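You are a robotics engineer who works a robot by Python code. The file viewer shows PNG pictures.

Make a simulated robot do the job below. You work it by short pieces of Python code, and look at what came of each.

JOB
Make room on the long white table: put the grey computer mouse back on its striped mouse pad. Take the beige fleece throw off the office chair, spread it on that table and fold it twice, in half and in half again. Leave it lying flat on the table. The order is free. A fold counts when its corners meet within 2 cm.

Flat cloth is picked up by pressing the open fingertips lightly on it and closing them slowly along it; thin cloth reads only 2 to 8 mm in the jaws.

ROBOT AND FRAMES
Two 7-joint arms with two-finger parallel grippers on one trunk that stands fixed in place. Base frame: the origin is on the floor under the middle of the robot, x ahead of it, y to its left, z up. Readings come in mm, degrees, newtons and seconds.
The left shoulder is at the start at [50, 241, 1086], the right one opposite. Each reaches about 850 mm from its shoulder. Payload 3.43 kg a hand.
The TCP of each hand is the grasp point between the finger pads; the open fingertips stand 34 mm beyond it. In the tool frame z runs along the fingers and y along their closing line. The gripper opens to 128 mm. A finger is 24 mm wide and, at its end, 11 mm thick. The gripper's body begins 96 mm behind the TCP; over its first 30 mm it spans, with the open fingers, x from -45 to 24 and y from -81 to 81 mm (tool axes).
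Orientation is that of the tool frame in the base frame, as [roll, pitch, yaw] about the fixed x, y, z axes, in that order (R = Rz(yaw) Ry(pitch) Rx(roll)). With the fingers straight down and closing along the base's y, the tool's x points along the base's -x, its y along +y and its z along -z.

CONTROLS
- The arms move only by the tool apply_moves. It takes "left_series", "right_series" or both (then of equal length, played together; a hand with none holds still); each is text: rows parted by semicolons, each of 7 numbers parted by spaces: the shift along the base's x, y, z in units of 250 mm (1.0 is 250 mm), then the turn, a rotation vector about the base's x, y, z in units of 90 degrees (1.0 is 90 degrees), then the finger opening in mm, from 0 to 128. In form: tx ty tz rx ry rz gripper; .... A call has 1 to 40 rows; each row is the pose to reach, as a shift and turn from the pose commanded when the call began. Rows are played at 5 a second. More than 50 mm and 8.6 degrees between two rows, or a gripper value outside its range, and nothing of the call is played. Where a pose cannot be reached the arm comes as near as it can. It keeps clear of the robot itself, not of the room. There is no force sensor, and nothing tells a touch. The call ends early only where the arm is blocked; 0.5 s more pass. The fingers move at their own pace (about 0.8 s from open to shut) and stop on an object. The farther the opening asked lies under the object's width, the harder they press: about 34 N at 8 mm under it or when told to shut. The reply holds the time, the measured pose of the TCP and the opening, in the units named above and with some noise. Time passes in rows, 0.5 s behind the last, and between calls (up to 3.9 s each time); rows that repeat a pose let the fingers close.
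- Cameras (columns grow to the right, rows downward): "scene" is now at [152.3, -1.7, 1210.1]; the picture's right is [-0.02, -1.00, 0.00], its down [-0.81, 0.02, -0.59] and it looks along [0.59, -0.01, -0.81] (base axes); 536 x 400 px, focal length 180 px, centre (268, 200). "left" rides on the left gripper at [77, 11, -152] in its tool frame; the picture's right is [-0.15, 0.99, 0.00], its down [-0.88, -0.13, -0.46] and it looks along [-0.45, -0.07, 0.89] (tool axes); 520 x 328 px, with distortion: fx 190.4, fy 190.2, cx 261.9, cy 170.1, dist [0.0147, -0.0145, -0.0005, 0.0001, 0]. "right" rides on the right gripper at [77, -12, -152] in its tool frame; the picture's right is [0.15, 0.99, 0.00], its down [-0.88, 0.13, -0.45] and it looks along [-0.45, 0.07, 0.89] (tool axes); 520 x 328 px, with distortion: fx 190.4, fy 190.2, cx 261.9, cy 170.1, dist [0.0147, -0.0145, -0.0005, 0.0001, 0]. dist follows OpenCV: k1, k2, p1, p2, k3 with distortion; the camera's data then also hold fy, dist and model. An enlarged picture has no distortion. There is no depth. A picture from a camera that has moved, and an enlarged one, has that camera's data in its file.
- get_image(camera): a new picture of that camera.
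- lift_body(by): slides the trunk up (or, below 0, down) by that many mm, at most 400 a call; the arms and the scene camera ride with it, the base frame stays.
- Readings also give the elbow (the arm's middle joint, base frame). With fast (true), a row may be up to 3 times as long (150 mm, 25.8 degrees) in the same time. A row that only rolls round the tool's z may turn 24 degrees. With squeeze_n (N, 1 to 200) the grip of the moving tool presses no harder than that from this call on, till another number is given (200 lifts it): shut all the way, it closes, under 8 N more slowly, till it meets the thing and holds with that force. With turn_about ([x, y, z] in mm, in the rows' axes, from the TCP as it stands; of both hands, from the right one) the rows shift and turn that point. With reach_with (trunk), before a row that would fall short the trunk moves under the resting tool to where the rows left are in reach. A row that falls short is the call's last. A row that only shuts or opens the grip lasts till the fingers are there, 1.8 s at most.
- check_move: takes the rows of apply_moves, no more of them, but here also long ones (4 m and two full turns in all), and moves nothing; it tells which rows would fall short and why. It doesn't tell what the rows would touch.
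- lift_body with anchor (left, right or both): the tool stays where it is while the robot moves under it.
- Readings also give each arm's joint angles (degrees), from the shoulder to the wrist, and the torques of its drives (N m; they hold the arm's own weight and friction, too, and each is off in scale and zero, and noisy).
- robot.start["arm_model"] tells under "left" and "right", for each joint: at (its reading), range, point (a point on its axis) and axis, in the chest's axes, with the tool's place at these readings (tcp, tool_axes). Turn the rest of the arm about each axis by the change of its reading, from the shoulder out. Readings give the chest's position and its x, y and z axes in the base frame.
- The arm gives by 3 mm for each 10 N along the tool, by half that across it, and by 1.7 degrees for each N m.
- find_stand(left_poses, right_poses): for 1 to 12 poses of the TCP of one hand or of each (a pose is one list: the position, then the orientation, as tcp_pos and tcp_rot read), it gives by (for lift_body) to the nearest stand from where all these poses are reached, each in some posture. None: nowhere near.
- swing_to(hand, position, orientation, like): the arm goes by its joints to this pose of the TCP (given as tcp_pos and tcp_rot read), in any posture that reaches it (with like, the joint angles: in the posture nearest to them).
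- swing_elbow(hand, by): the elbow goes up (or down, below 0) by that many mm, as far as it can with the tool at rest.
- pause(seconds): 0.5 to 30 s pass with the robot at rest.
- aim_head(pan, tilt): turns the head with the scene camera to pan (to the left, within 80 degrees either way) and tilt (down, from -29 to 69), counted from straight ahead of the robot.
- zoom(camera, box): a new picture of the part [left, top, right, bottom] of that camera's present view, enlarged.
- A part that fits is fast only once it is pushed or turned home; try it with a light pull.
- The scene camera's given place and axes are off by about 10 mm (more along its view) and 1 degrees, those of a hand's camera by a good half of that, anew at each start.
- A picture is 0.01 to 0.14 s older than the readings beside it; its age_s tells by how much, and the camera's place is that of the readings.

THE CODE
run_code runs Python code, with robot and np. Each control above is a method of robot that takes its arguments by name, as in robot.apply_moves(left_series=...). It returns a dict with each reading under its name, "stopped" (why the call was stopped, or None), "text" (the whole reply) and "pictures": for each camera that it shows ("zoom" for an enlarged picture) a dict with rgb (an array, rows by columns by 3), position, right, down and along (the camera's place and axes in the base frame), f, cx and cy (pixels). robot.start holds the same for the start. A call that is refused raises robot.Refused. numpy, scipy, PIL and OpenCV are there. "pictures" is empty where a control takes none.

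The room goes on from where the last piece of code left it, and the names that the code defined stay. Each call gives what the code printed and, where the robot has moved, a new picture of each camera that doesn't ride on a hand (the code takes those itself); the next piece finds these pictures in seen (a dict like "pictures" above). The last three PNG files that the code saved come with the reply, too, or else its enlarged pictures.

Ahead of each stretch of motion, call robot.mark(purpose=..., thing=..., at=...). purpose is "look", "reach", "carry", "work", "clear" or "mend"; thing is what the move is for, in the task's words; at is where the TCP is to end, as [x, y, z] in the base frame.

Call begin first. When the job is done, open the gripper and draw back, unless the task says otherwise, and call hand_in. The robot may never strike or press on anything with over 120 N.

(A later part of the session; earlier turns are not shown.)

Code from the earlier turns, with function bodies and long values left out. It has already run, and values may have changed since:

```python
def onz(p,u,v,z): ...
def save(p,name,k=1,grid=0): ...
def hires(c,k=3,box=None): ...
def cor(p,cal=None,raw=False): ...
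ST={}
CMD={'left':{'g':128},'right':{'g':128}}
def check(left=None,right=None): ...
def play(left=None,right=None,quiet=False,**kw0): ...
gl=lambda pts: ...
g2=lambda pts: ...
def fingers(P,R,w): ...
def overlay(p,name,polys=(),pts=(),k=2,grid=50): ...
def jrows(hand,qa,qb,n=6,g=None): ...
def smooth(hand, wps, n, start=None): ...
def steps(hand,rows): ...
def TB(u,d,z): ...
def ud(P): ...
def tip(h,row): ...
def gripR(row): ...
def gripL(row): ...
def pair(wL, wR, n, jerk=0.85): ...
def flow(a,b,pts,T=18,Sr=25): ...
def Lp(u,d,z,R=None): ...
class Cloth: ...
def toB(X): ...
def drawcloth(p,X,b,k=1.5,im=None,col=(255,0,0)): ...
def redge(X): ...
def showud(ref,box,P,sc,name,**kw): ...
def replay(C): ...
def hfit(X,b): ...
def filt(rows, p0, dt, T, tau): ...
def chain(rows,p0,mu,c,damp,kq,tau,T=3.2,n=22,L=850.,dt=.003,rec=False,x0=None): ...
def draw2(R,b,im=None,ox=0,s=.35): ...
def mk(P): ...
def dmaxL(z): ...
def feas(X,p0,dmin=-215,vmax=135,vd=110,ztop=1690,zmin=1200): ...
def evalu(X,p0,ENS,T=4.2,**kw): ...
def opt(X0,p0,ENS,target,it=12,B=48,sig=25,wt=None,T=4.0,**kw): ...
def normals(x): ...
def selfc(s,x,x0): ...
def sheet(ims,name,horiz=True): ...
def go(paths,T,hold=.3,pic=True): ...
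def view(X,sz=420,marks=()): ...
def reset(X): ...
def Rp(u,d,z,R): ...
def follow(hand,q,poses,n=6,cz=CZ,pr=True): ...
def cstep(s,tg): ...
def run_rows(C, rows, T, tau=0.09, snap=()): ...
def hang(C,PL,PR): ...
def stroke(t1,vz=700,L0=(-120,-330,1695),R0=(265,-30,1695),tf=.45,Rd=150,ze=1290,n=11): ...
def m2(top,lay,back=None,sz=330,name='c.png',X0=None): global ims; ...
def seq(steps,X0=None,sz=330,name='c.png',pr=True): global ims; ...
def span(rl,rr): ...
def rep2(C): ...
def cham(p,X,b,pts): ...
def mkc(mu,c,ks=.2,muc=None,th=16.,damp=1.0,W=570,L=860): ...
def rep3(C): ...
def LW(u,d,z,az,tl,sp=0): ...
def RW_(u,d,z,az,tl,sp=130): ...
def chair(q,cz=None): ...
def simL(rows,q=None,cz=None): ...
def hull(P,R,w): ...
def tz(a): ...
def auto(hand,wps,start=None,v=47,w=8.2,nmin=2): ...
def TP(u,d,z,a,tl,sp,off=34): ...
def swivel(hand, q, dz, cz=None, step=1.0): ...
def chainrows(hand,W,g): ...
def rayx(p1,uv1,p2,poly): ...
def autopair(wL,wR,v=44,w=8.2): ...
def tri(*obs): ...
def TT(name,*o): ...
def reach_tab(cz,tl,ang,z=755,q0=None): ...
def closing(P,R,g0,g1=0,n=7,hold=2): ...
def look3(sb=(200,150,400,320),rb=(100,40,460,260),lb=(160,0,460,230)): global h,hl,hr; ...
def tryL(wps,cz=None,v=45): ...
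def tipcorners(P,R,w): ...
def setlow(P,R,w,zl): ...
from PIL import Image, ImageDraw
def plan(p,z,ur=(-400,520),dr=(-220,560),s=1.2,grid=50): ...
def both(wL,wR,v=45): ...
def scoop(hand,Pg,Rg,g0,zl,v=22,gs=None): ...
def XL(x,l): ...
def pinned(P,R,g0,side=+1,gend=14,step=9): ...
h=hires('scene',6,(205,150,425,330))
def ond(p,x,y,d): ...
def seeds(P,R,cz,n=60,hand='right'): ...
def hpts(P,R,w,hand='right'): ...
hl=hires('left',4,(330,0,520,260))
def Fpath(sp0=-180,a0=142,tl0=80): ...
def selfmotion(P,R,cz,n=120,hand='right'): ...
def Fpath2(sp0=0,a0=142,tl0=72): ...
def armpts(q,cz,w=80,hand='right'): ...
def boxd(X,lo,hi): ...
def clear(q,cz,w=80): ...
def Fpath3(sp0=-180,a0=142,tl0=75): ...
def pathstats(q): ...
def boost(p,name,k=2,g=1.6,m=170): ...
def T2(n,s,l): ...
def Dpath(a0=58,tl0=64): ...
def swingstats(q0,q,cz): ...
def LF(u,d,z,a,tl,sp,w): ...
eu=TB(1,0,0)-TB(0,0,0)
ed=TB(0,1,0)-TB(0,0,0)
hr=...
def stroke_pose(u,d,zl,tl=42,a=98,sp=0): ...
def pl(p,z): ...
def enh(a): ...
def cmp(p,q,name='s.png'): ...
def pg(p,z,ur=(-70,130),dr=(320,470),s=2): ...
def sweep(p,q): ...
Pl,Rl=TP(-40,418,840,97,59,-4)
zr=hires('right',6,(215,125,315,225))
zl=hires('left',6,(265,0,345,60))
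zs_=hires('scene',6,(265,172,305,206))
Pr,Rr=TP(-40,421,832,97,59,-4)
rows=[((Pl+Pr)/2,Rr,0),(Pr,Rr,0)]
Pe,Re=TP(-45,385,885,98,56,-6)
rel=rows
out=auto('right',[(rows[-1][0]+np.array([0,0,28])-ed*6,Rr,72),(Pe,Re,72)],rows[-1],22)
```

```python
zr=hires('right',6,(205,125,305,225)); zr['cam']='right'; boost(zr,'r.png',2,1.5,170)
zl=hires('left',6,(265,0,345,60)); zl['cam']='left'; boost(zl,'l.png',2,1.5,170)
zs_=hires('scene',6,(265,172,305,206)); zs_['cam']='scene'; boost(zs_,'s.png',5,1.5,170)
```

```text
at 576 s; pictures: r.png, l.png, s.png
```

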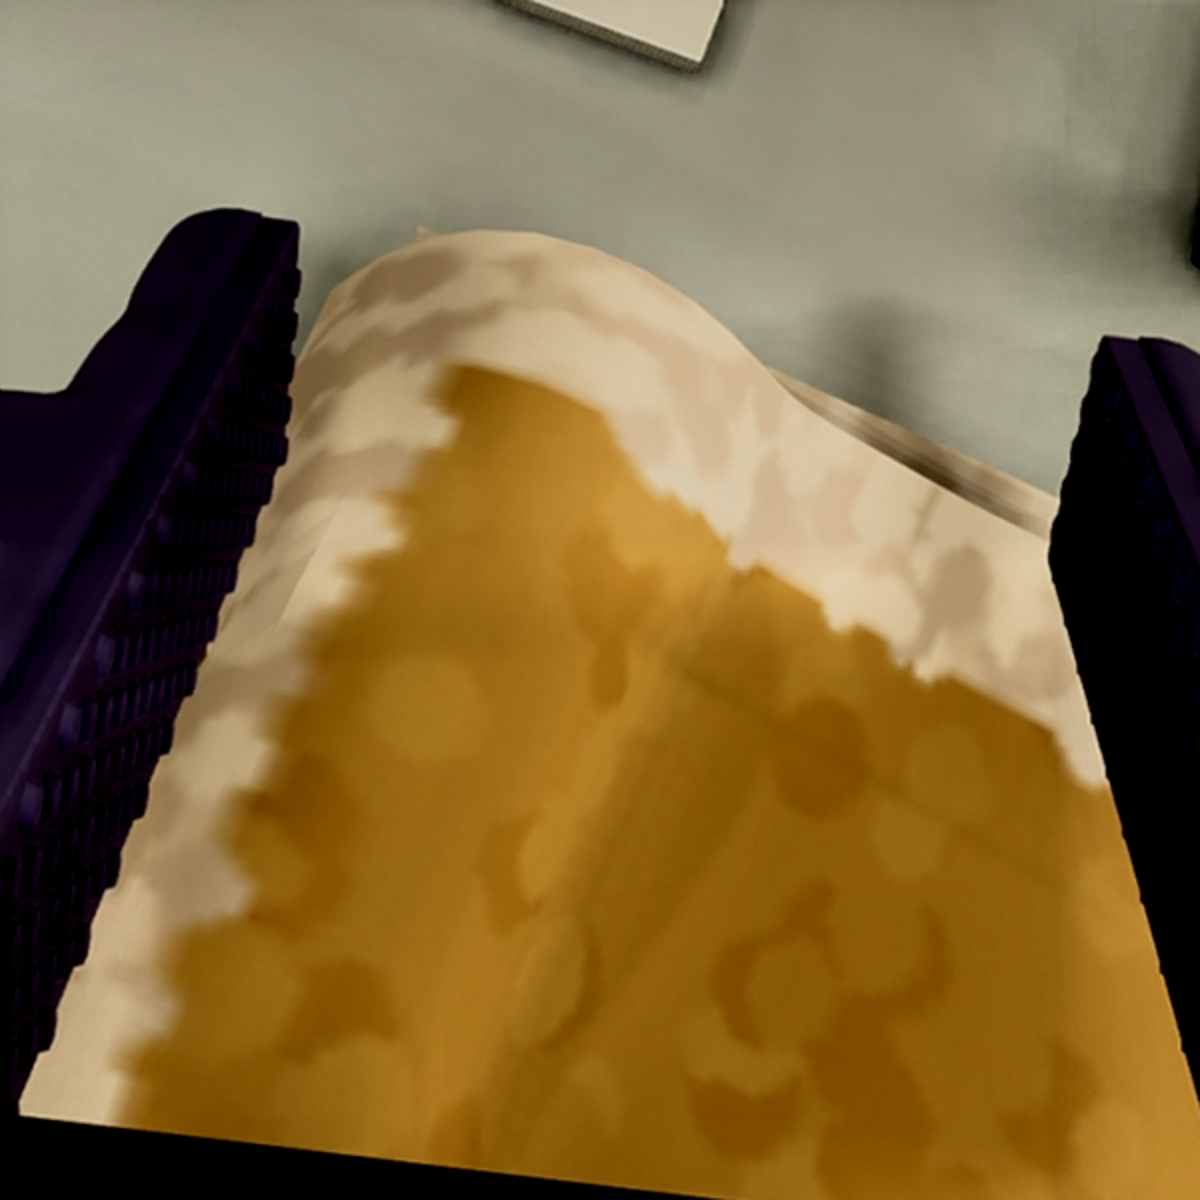

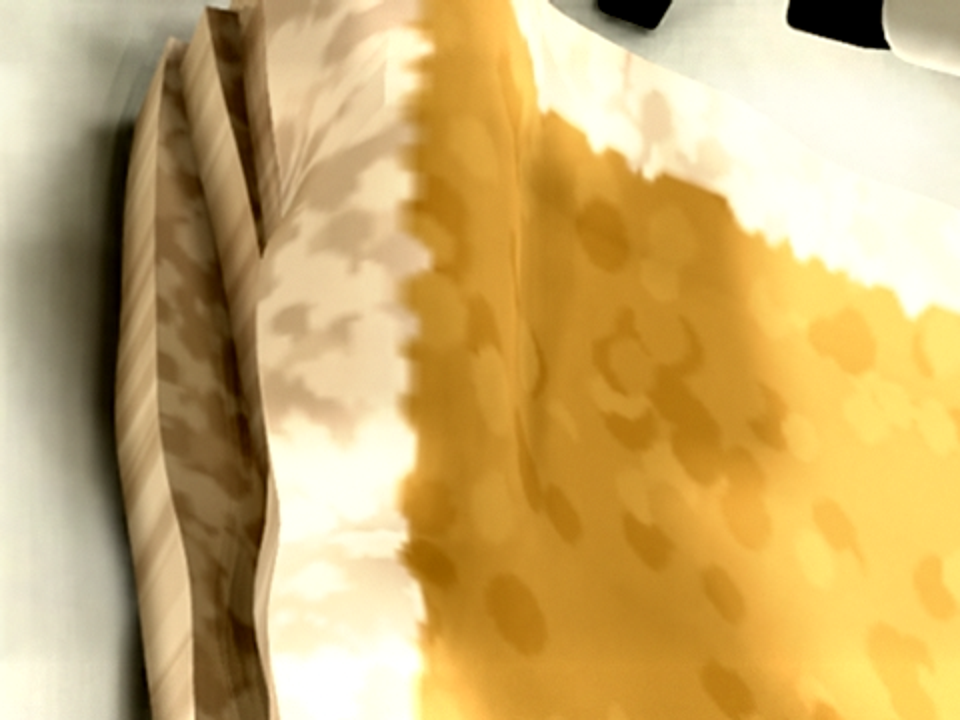

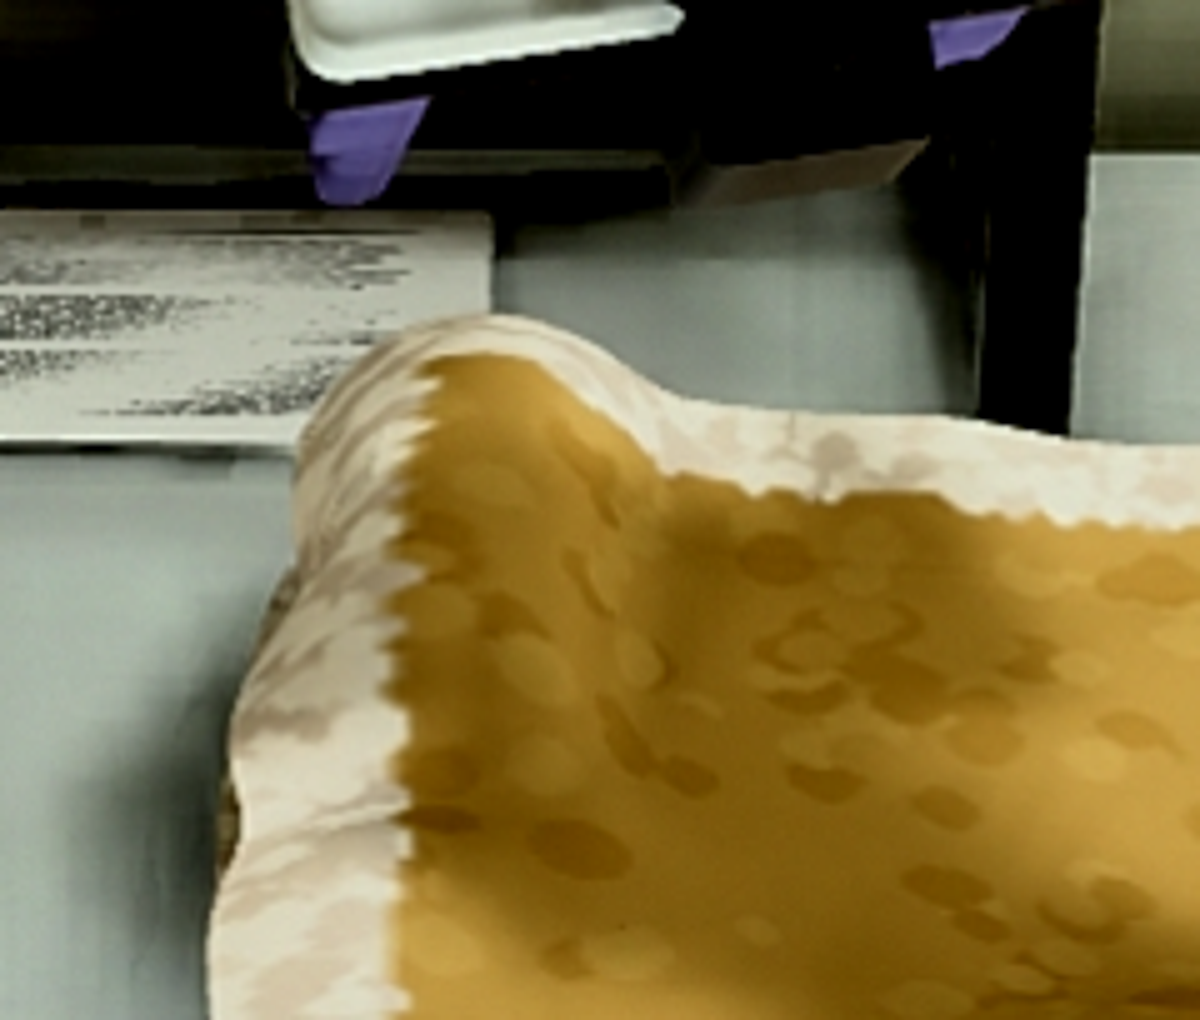

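```python
TT('hem inner corner',(zr,452/2,365/2),(zs_,440/5,357/5))
TT('C tip?',(zr,330/2,295/2),(zs_,300/5,440/5))
TT('spot',(zr,820/2,757/2),(zs_,778/5,558/5))
TT('spot l',(zr,820/2,757/2),(zl,603/2,236/2))
TT('hem spot',(zr,958/2,588/2),(zs_,832/5,452/5))
TT('arch spot',(zr,430/2,708/2),(zs_,488/5,492/5))
print('D tip',np.round(ud(onz(cor(zr),420/2,227/2,787)),1))
for z in (785,795,805):
    print(z,np.round(ud(onz(cor(zr),330/2,295/2,z))),np.round(ud(onz(cor(zl),262/2,5/2,z))),np.round(ud(onz(cor(zl),280/2,200/2,z))),np.round(ud(onz(cor(zl),258/2,300/2,z))))
```

```text
hem inner corner [-70. 416. 821.] [1.4 1.4]
C tip? [-93. 437. 795.] [0. 0.]
spot [-10. 396. 793.] [0. 0.]
spot l [-10. 396. 794.] [0. 0.]
hem spot [  0. 423. 800.] [0.3 0.3]
arch spot [-59. 374. 816.] [0.6 0.6]
D tip [-87.1 458.8 787. ]
785 [-95. 444. 785.] [-86. 440. 785.] [-85. 389. 785.] [-92. 362. 785.]
795 [-93. 437. 795.] [-92. 425. 795.] [-91. 376. 795.] [-97. 349. 795.]
805 [-92. 431. 805.] [-98. 410. 805.] [-96. 362. 805.] [-103.  336.  805.]
at 576 s; pictures: none, as the robot has not moved
```

```python
g0=60
Pg,Rg=TP(-70,394,805,93,55,-2); Pg=setlow(Pg,Rg,g0,791.5)
print(np.round([ud(p) for p in tipcorners(Pg,Rg,g0)]))
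Pa=Pg+np.array([0,0,42])-ed*3
rows=auto('right',[(Pa,Rg,g0),(Pg,Rg,g0)],None,26)
cl=[]
for g in (51,42,33,24,14,0,0):
    f=(g0-max(g,14))/(g0-14); cl.append((Pg+Rg[:,1]*14*f+np.array([0,0,3*f*f]),Rg,float(g)))
c=cl[-1][0]; tipc=ud(c+34*Rg[:,2]); print('closed tip',np.round(tipc))
Pm,Rm=TP(-50,406,tipc[2]+20,92,56,-2); Pl,Rl=TP(-44,419,tipc[2]+6,91,57,-2)
up=auto('right',[(c+np.array([0,0,13]),Rg,0),(Pm,Rm,0),(Pl,Rl,0)],cl[-1],10)
t=check(right=rows+cl+up)['text'];print(len(rows),len(up),t[:300])
h_c=h;hl_c=hl;hr_c=hr
if 'every row' in t:
    robot.mark(purpose='reach',thing='beige fleece throw',at=[float(x) for x in c])
    play(right=rows+cl)
    if ST['right']['w']>1.0:
        robot.mark(purpose='work',thing='beige fleece throw',at=[float(x) for x in Pl])
        play(right=up)
    look3((245,160,415,290),(150,60,450,260),(240,0,440,190))
```

```text
[[ -99.  385.  792.]
 [-110.  384.  792.]
 [ -39.  389.  794.]
 [ -28.  390.  794.]
 [-101.  399.  811.]
 [-112.  398.  811.]
 [ -41.  403.  813.]
 [ -30.  404.  813.]]
closed tip [-56. 395. 806.]
check 23 : every row is in reach
7 9 every row is in reach
right [ 708.9 -633.5  824.1] [177.1 -55.4 -38.2] w 13.3 q [  90.   47. -112.   43.   54.  -38. -115.] el [ 274. -457. 1029.]
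chest 1037.6 t 579.2
right [ 718.7 -658.7  830.4] [177.6 -57.  -40.5] w 13.1 q [  86.   42. -109.   29.   59.  -34. -122.] el [ 294. -432. 1017.]
chest 1037.6 t 582.0
at 582 s; pictures: scene, r.png, s.png, l.png
```

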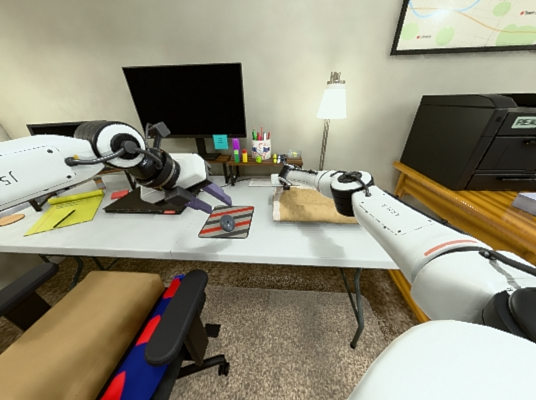

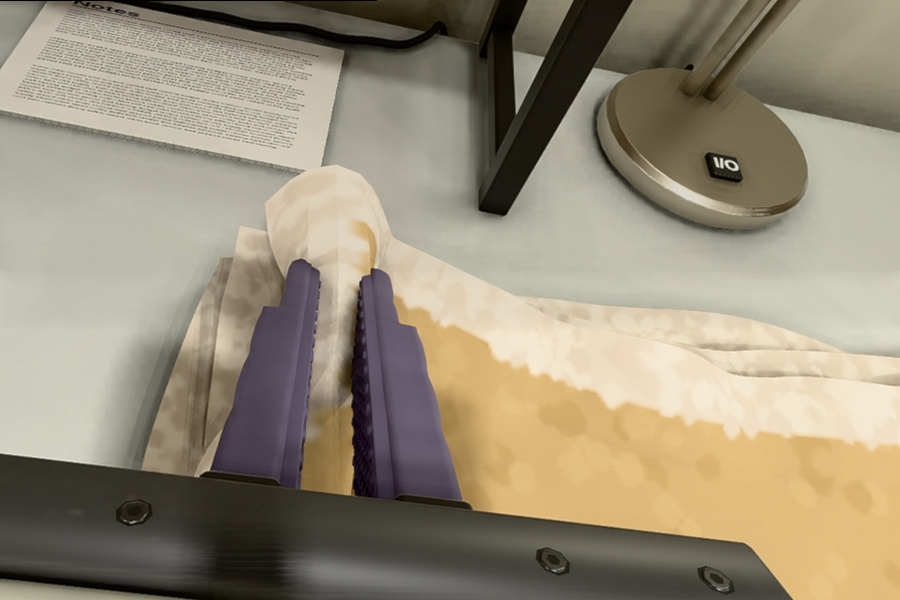

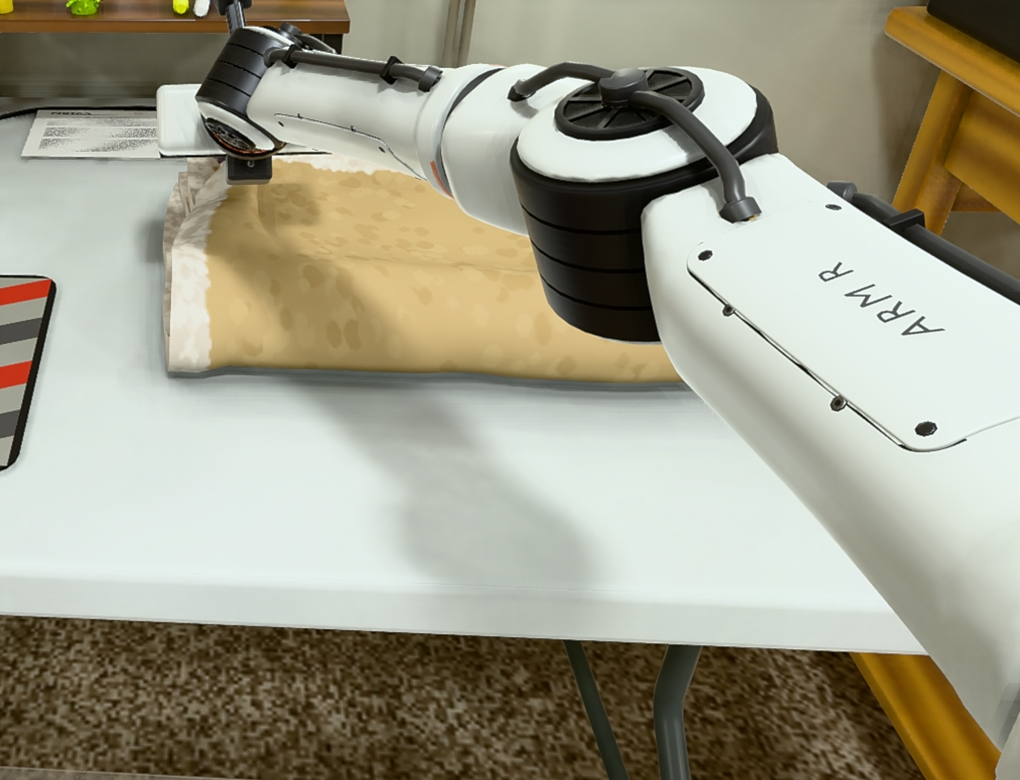

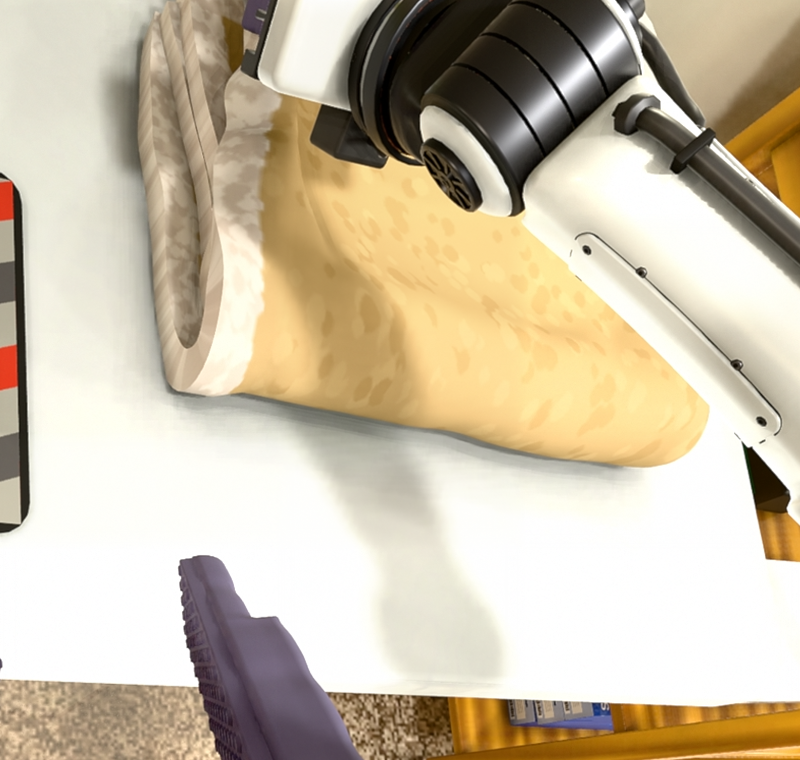

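```python
print('D',np.round(ud(onz(cor(hr),239,226,787)),1),'A',np.round(ud(onz(cor(hr),218,257,774)),1))
for z in (800,810,820,830): print(z,'Ctip',np.round(ud(onz(cor(hr),266,203,z))),'top',np.round(ud(onz(cor(hr),330,165,z))))
for (u,v) in ((392,236),(450,262),(520,296),(600,330),(680,350),(780,378),(880,385)):
    print((u,v),np.round(ud(onz(cor(hr),u,v,803)),1))
def pl2(p,z): return np.array(plan(p,z,(-120,140),(340,500),4.5,0))
im=np.vstack([enh(pl2(hr_c,797)),enh(pl2(hr,797))]); I=Image.fromarray(im).convert('RGB'); d_=ImageDraw.Draw(I,'RGBA')
for k in (0,1):
    for d in range(340,500,20): y=(500-d)*4.5+k*720; d_.line([(0,y),(1200,y)],fill=(255,0,0,70)); d_.text((2,y),str(d),fill=(255,0,0,255))
for u in range(-120,140,20): x=(u+120)*4.5; d_.line([(x,0),(x,1440)],fill=(0,0,255,70)); d_.text((x+2,2),str(u),fill=(255,0,0,255))
I.save('s.png')
zr=hires('right',6,(210,105,310,205)); zr['cam']='right'; boost(zr,'r.png',2,1.5,170)
zl=hires('left',6,(265,0,345,60)); zl['cam']='left'; boost(zl,'l.png',2,1.5,170)
```

```text
D [-88.8 460.  787. ] A [-96.6 450.7 774. ]
800 Ctip [-78. 464. 800.] top [-54. 494. 800.]
810 Ctip [-77. 456. 810.] top [-54. 484. 810.]
820 Ctip [-75. 447. 820.] top [-54. 473. 820.]
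830 Ctip [-74. 438. 830.] top [-54. 463. 830.]
(392, 236) [-22.9 457.  803. ]
(450, 262) [  2.4 449.  803. ]
(520, 296) [ 32.2 438.3 803. ]
(600, 330) [ 65.3 428.9 803. ]
(680, 350) [ 98.8 426.4 803. ]
(780, 378) [140.5 421.8 803. ]
(880, 385) [186.  427.4 803. ]
at 582 s; pictures: s.png, r.png, l.png
```

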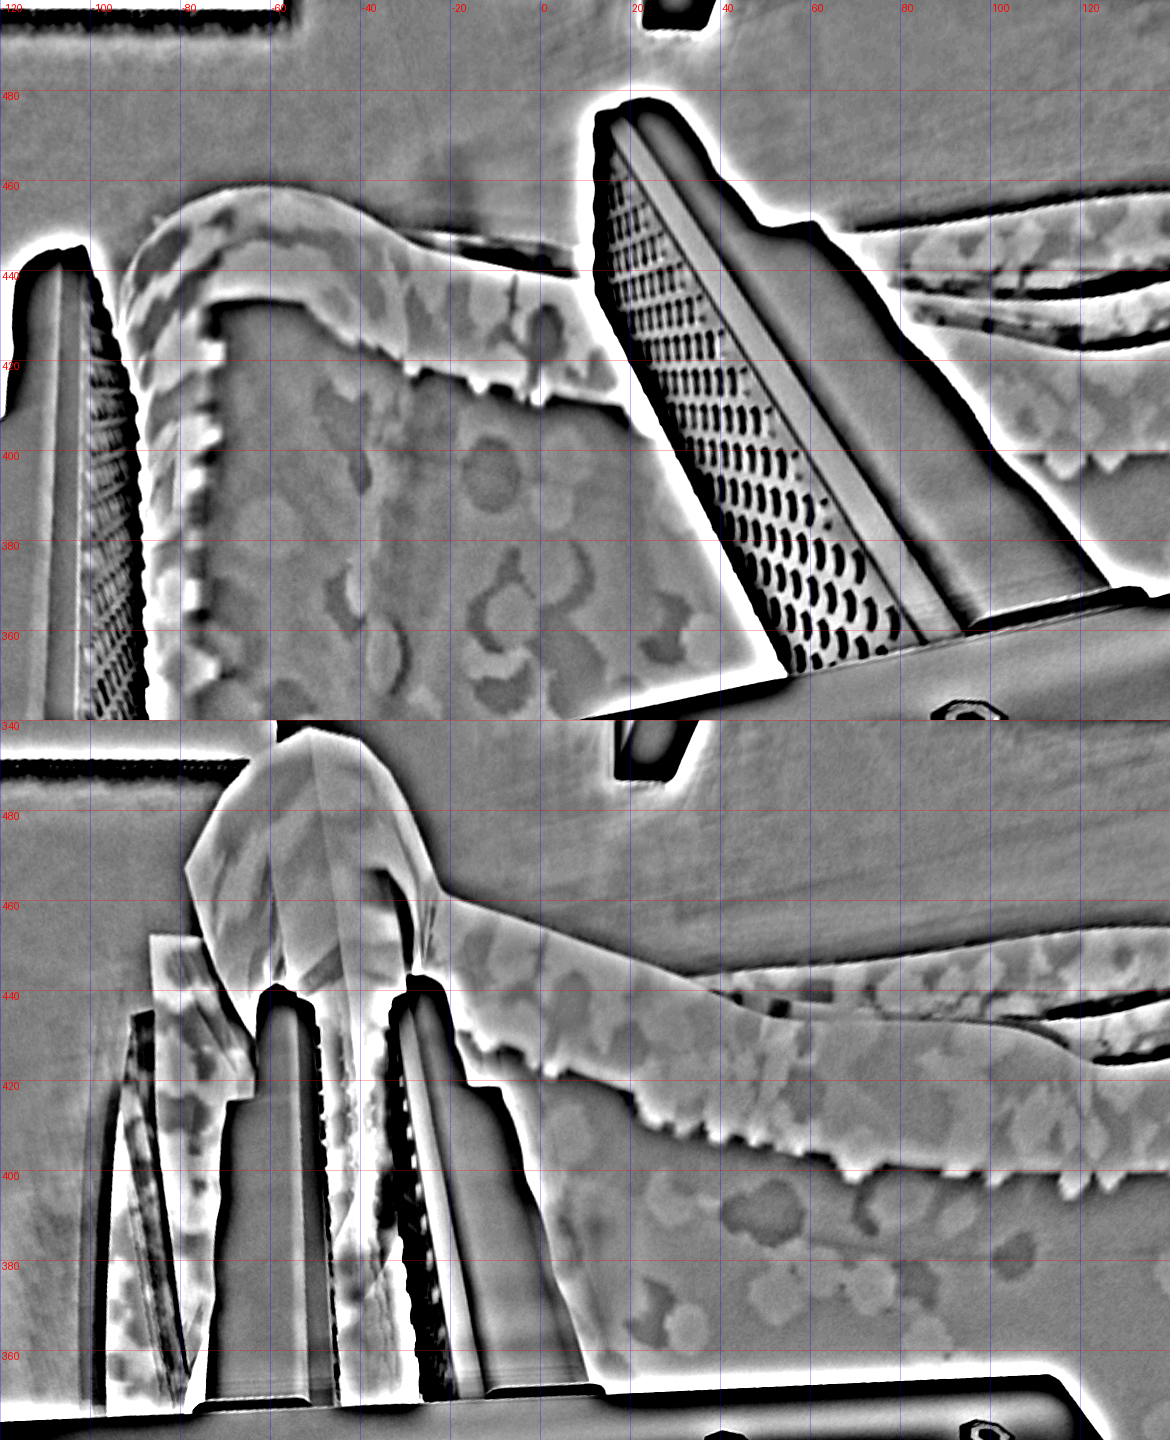

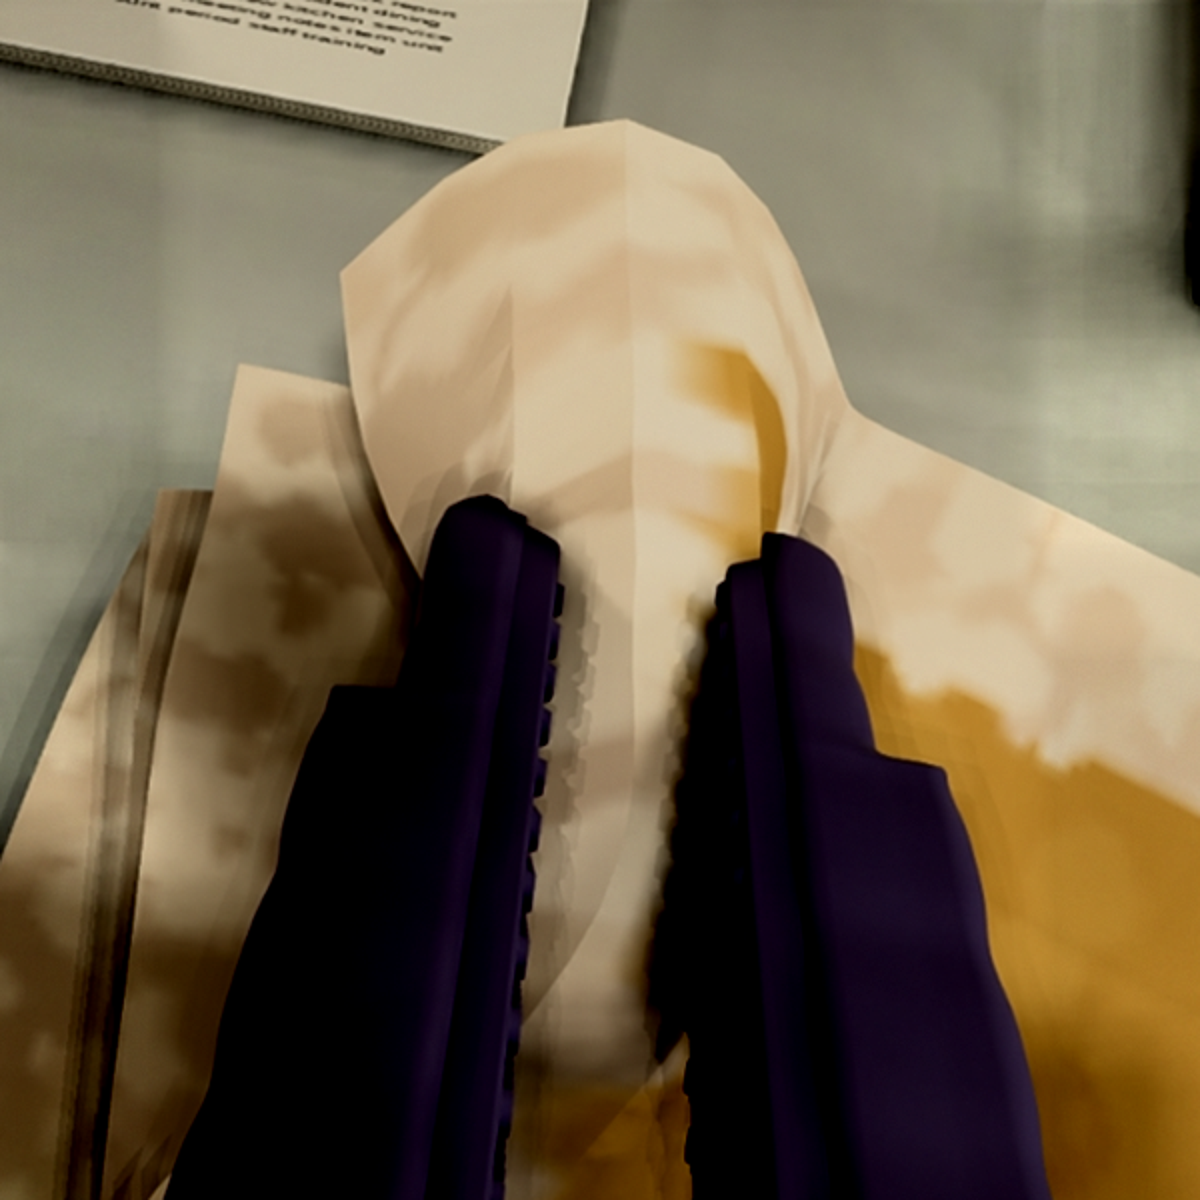

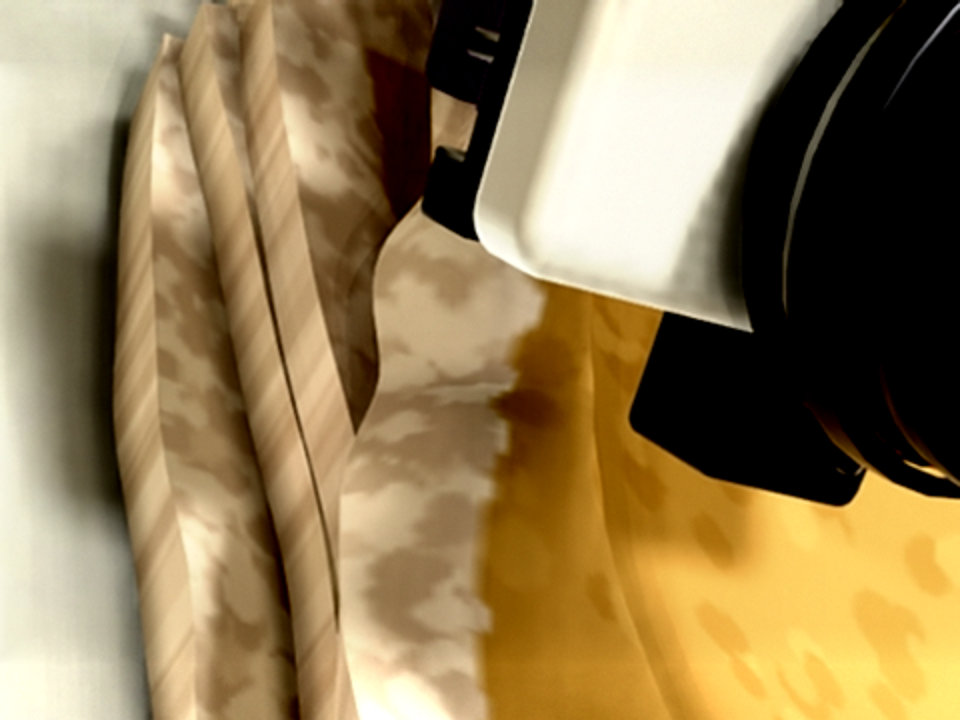

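```python
Pr,Rr=TP(-44,420,803,92,57,10); Pr=setlow(Pr,Rr,13,792.5)
print(np.round([ud(p) for p in tipcorners(Pr,Rr,13)]))
rows=auto('right',[(Pr,Rr,0)],None,5,5)
for g in (18,26,36,48,60):
    rows.append((Pr-Rr[:,1]*(g-13)/2,Rr,float(g)))
print(np.round([ud(p) for p in tipcorners(rows[-1][0],Rr,60)]))
t=check(right=rows)['text'];print(len(rows),t[:300])
if 'every row' in t:
    robot.mark(purpose='work',thing='beige fleece throw',at=[float(x) for x in Pr])
    play(right=rows)
    look3((245,160,415,290),(150,60,450,260),(240,0,440,190))
```

```text
[[-52. 414. 796.]
 [-63. 415. 798.]
 [-39. 413. 794.]
 [-29. 412. 792.]
 [-49. 427. 816.]
 [-59. 428. 817.]
 [-36. 426. 814.]
 [-25. 425. 812.]]
[[ -99.  417.  803.]
 [-110.  417.  804.]
 [ -39.  413.  794.]
 [ -29.  412.  792.]
 [ -95.  430.  823.]
 [-106.  430.  824.]
 [ -36.  426.  814.]
 [ -25.  425.  812.]]
check 9 : every row is in reach
9 every row is in reach
right [ 735.9 -642.5  825.1] [-164.7  -55.9  -61.2] w 60.1 q [  83.   35. -104.   18.   63.  -32. -118.] el [ 314. -400. 1004.]
chest 1037.6 t 584.3
at 584 s; pictures: scene, r.png, s.png, l.png
```

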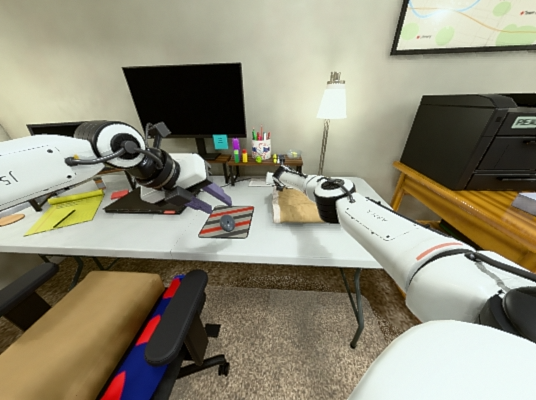

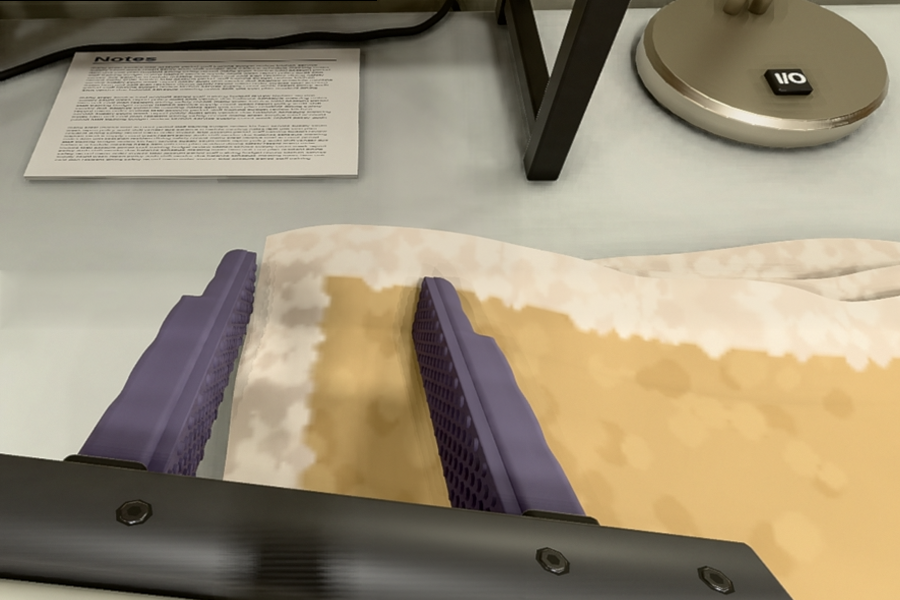

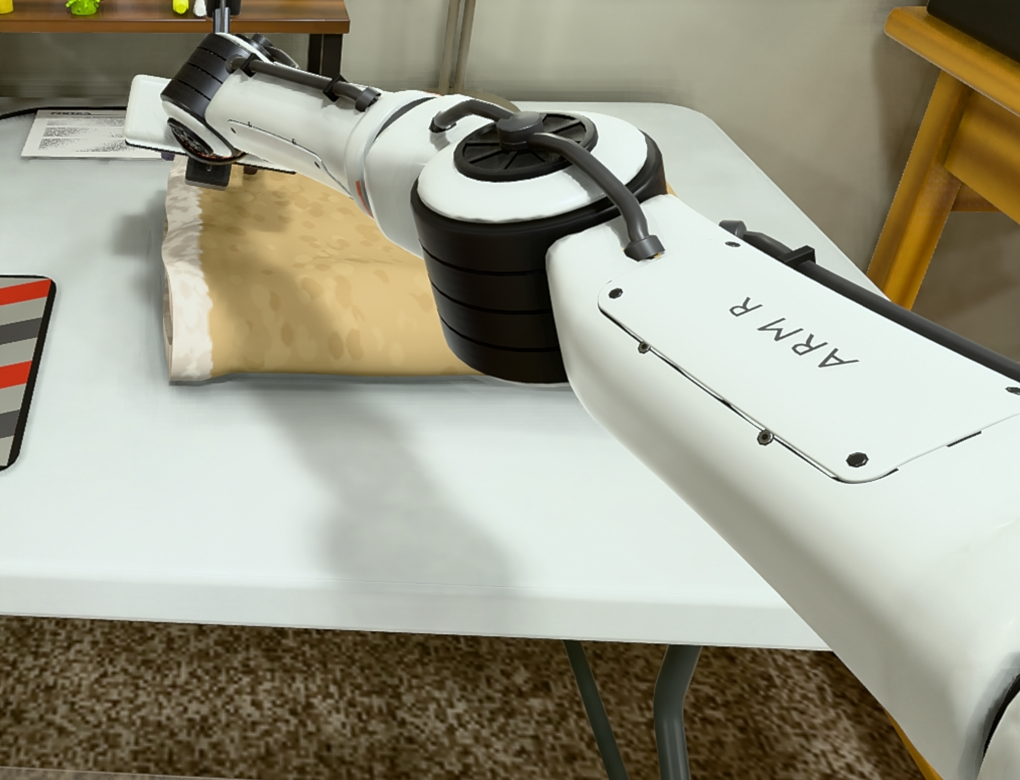

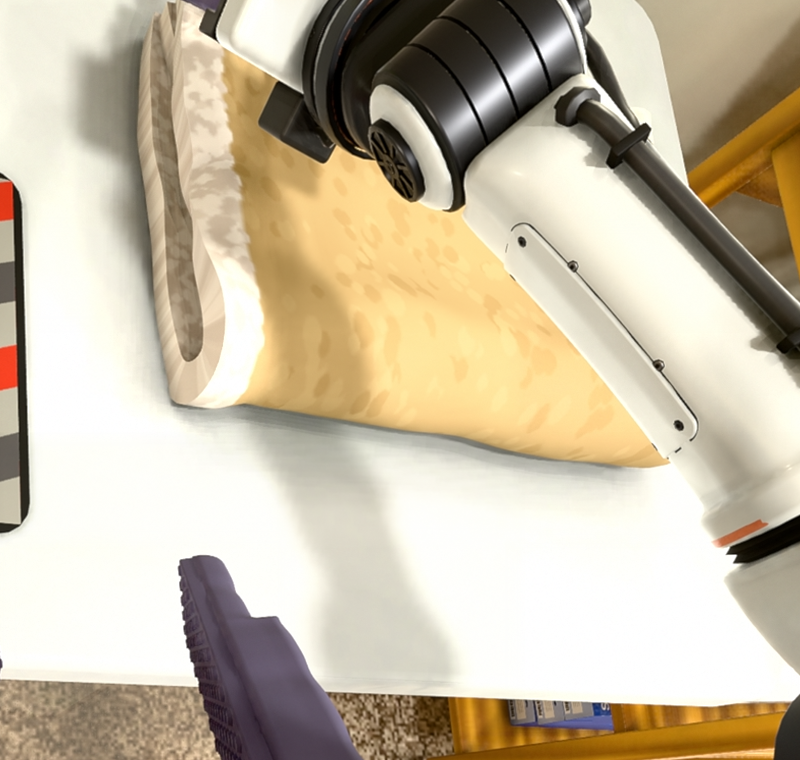

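```python
for z in (796,801,806): print(z,'C',np.round(ud(onz(cor(hr),266,235,z)),1),'inner',np.round(ud(onz(cor(hr),326,276,z)),1))
zl=hires('left',6,(265,0,345,60)); zl['cam']='left'; boost(zl,'l.png',2,1.5,170)
print(ud(onz(cor(hr),358,176,742)), ud(onz(cor(hr_c),342,208,742)))
```

```text
796 C [-97.2 455.9 796. ] inner [-71.  434.6 796. ]
801 C [-96.1 451.7 801. ] inner [-70.7 431.  801. ]
806 C [-95.  447.5 806. ] inner [-70.3 427.4 806. ]
[-59.2 544.5 742. ] [-58.56 549.61 742.  ]
at 584 s; pictures: l.png
```

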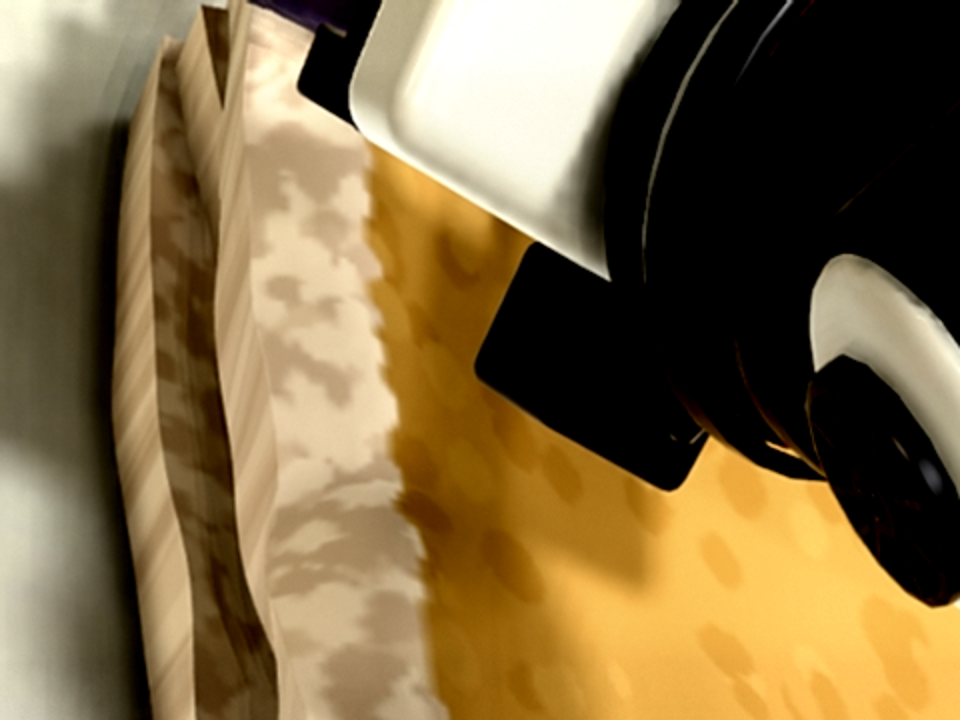

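```python
Pc=CMD['right']['P'].copy()
rows=[(Pc+np.array([0,0,z]),Rr,60.) for z in (4,11,22)]
Pe,Re=TP(20,385,895,92,55,4)
rows+=auto('right',[(Pc+np.array([0,0,55])-ed*12+eu*10,Rr,60),(Pe,Re,60)],rows[-1],30)
t=check(right=rows)['text'];print(len(rows),t[:300])
if 'every row' in t:
    robot.mark(purpose='clear',thing='beige fleece throw',at=[float(x) for x in Pe])
    play(right=rows)
    look3((245,160,415,290),(100,60,500,260),(240,0,440,190))
    zs_=hires('scene',6,(265,172,305,206)); zs_['cam']='scene'; boost(zs_,'s2.png',5,1.5,170)
    zl=hires('left',6,(265,0,345,60)); zl['cam']='left'; boost(zl,'l.png',2,1.5,170)
    save(hr,'r.png',1,False)
```

```text
check 11 : every row is in reach
11 every row is in reach
right [ 650.  -680.2  913.9] [-173.7  -54.9  -50.6] w 60.1 q [ 102.   62. -108.   59.   54.  -47. -118.] el [ 208. -506. 1065.]
chest 1040.1 t 586.9
at 587 s; pictures: scene, s2.png, l.png, r.png
```

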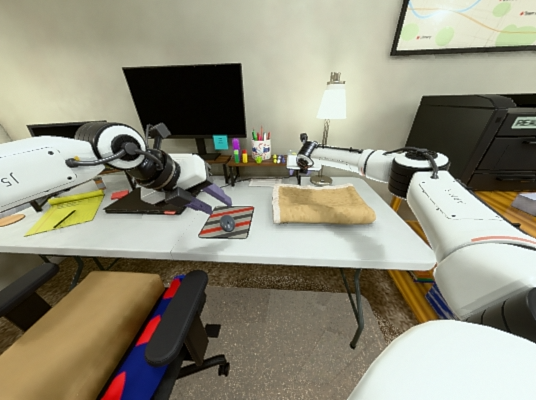

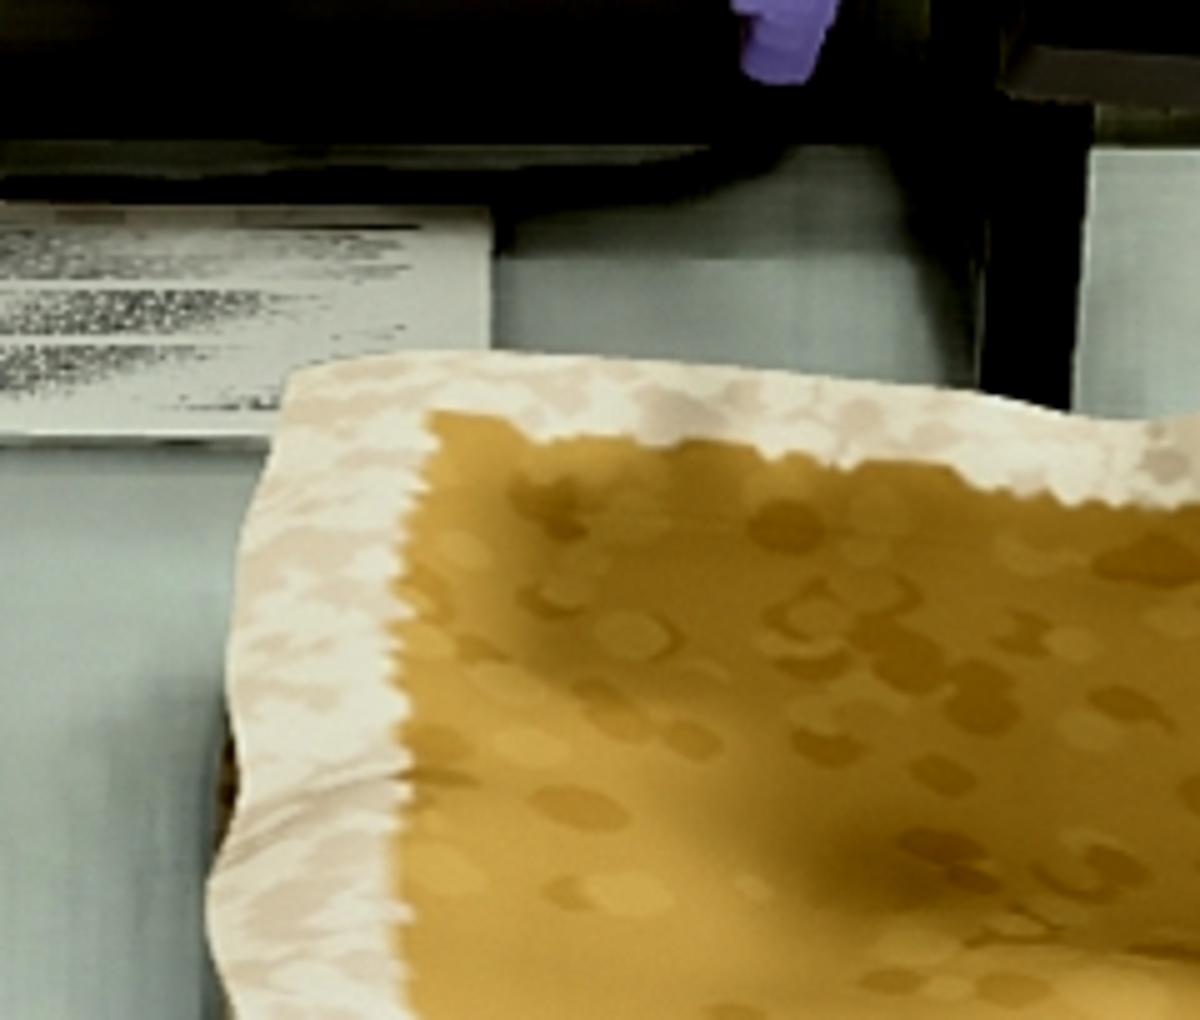

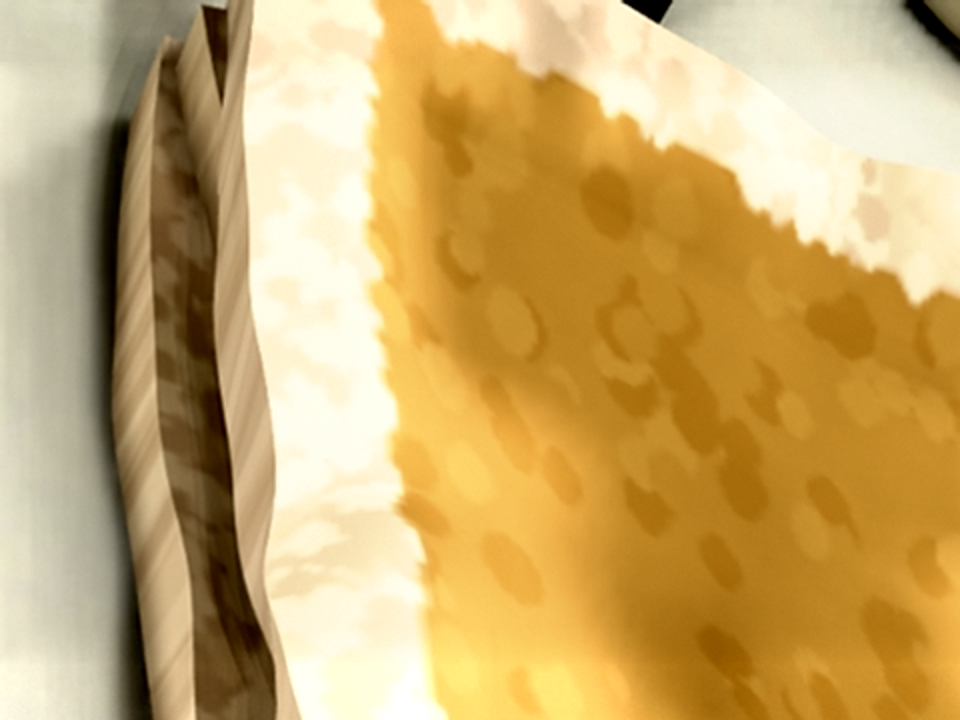

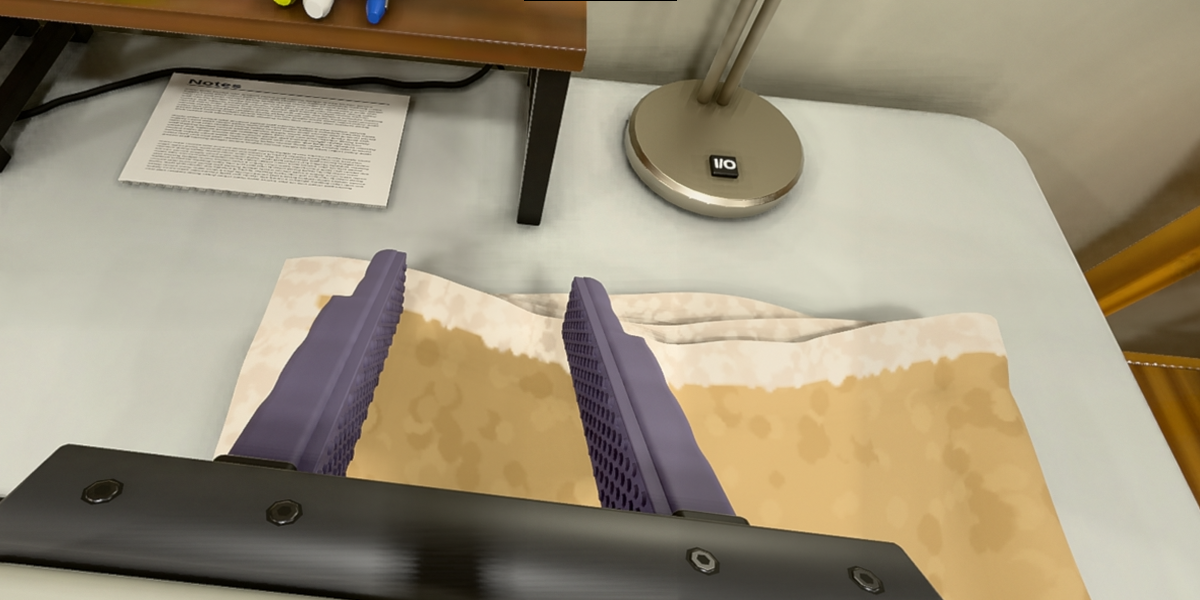

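```python
TT('C',(hr,285,259),(zs_,289/5,373/5))
TT('C inner',(hr,319,295),(zs_,428/5,410/5))
print('A',np.round(ud(onz(cor(zl),202/2,6/2,774)),1),'B',np.round(ud(onz(cor(zl),165/2,36/2,758)),1))
zr=hires('right',6,(360,135,470,225)); zr['cam']='right'; boost(zr,'r.png',2,1.5,170)
zs2=hires('scene',6,(335,175,380,215)); zs2['cam']='scene'; boost(zs2,'s.png',4,1.5,170)
zl2=hires('left',6,(370,10,430,70)); zl2['cam']='left'; boost(zl2,'l.png',3,2.5,205)
```

```text
C [-96. 453. 800.] [0. 0.]
C inner [-70. 429. 804.] [0.2 0.2]
A [-95.1 450.4 774. ] B [-96.6 461.6 758. ]
at 587 s; pictures: r.png, s.png, l.png
```

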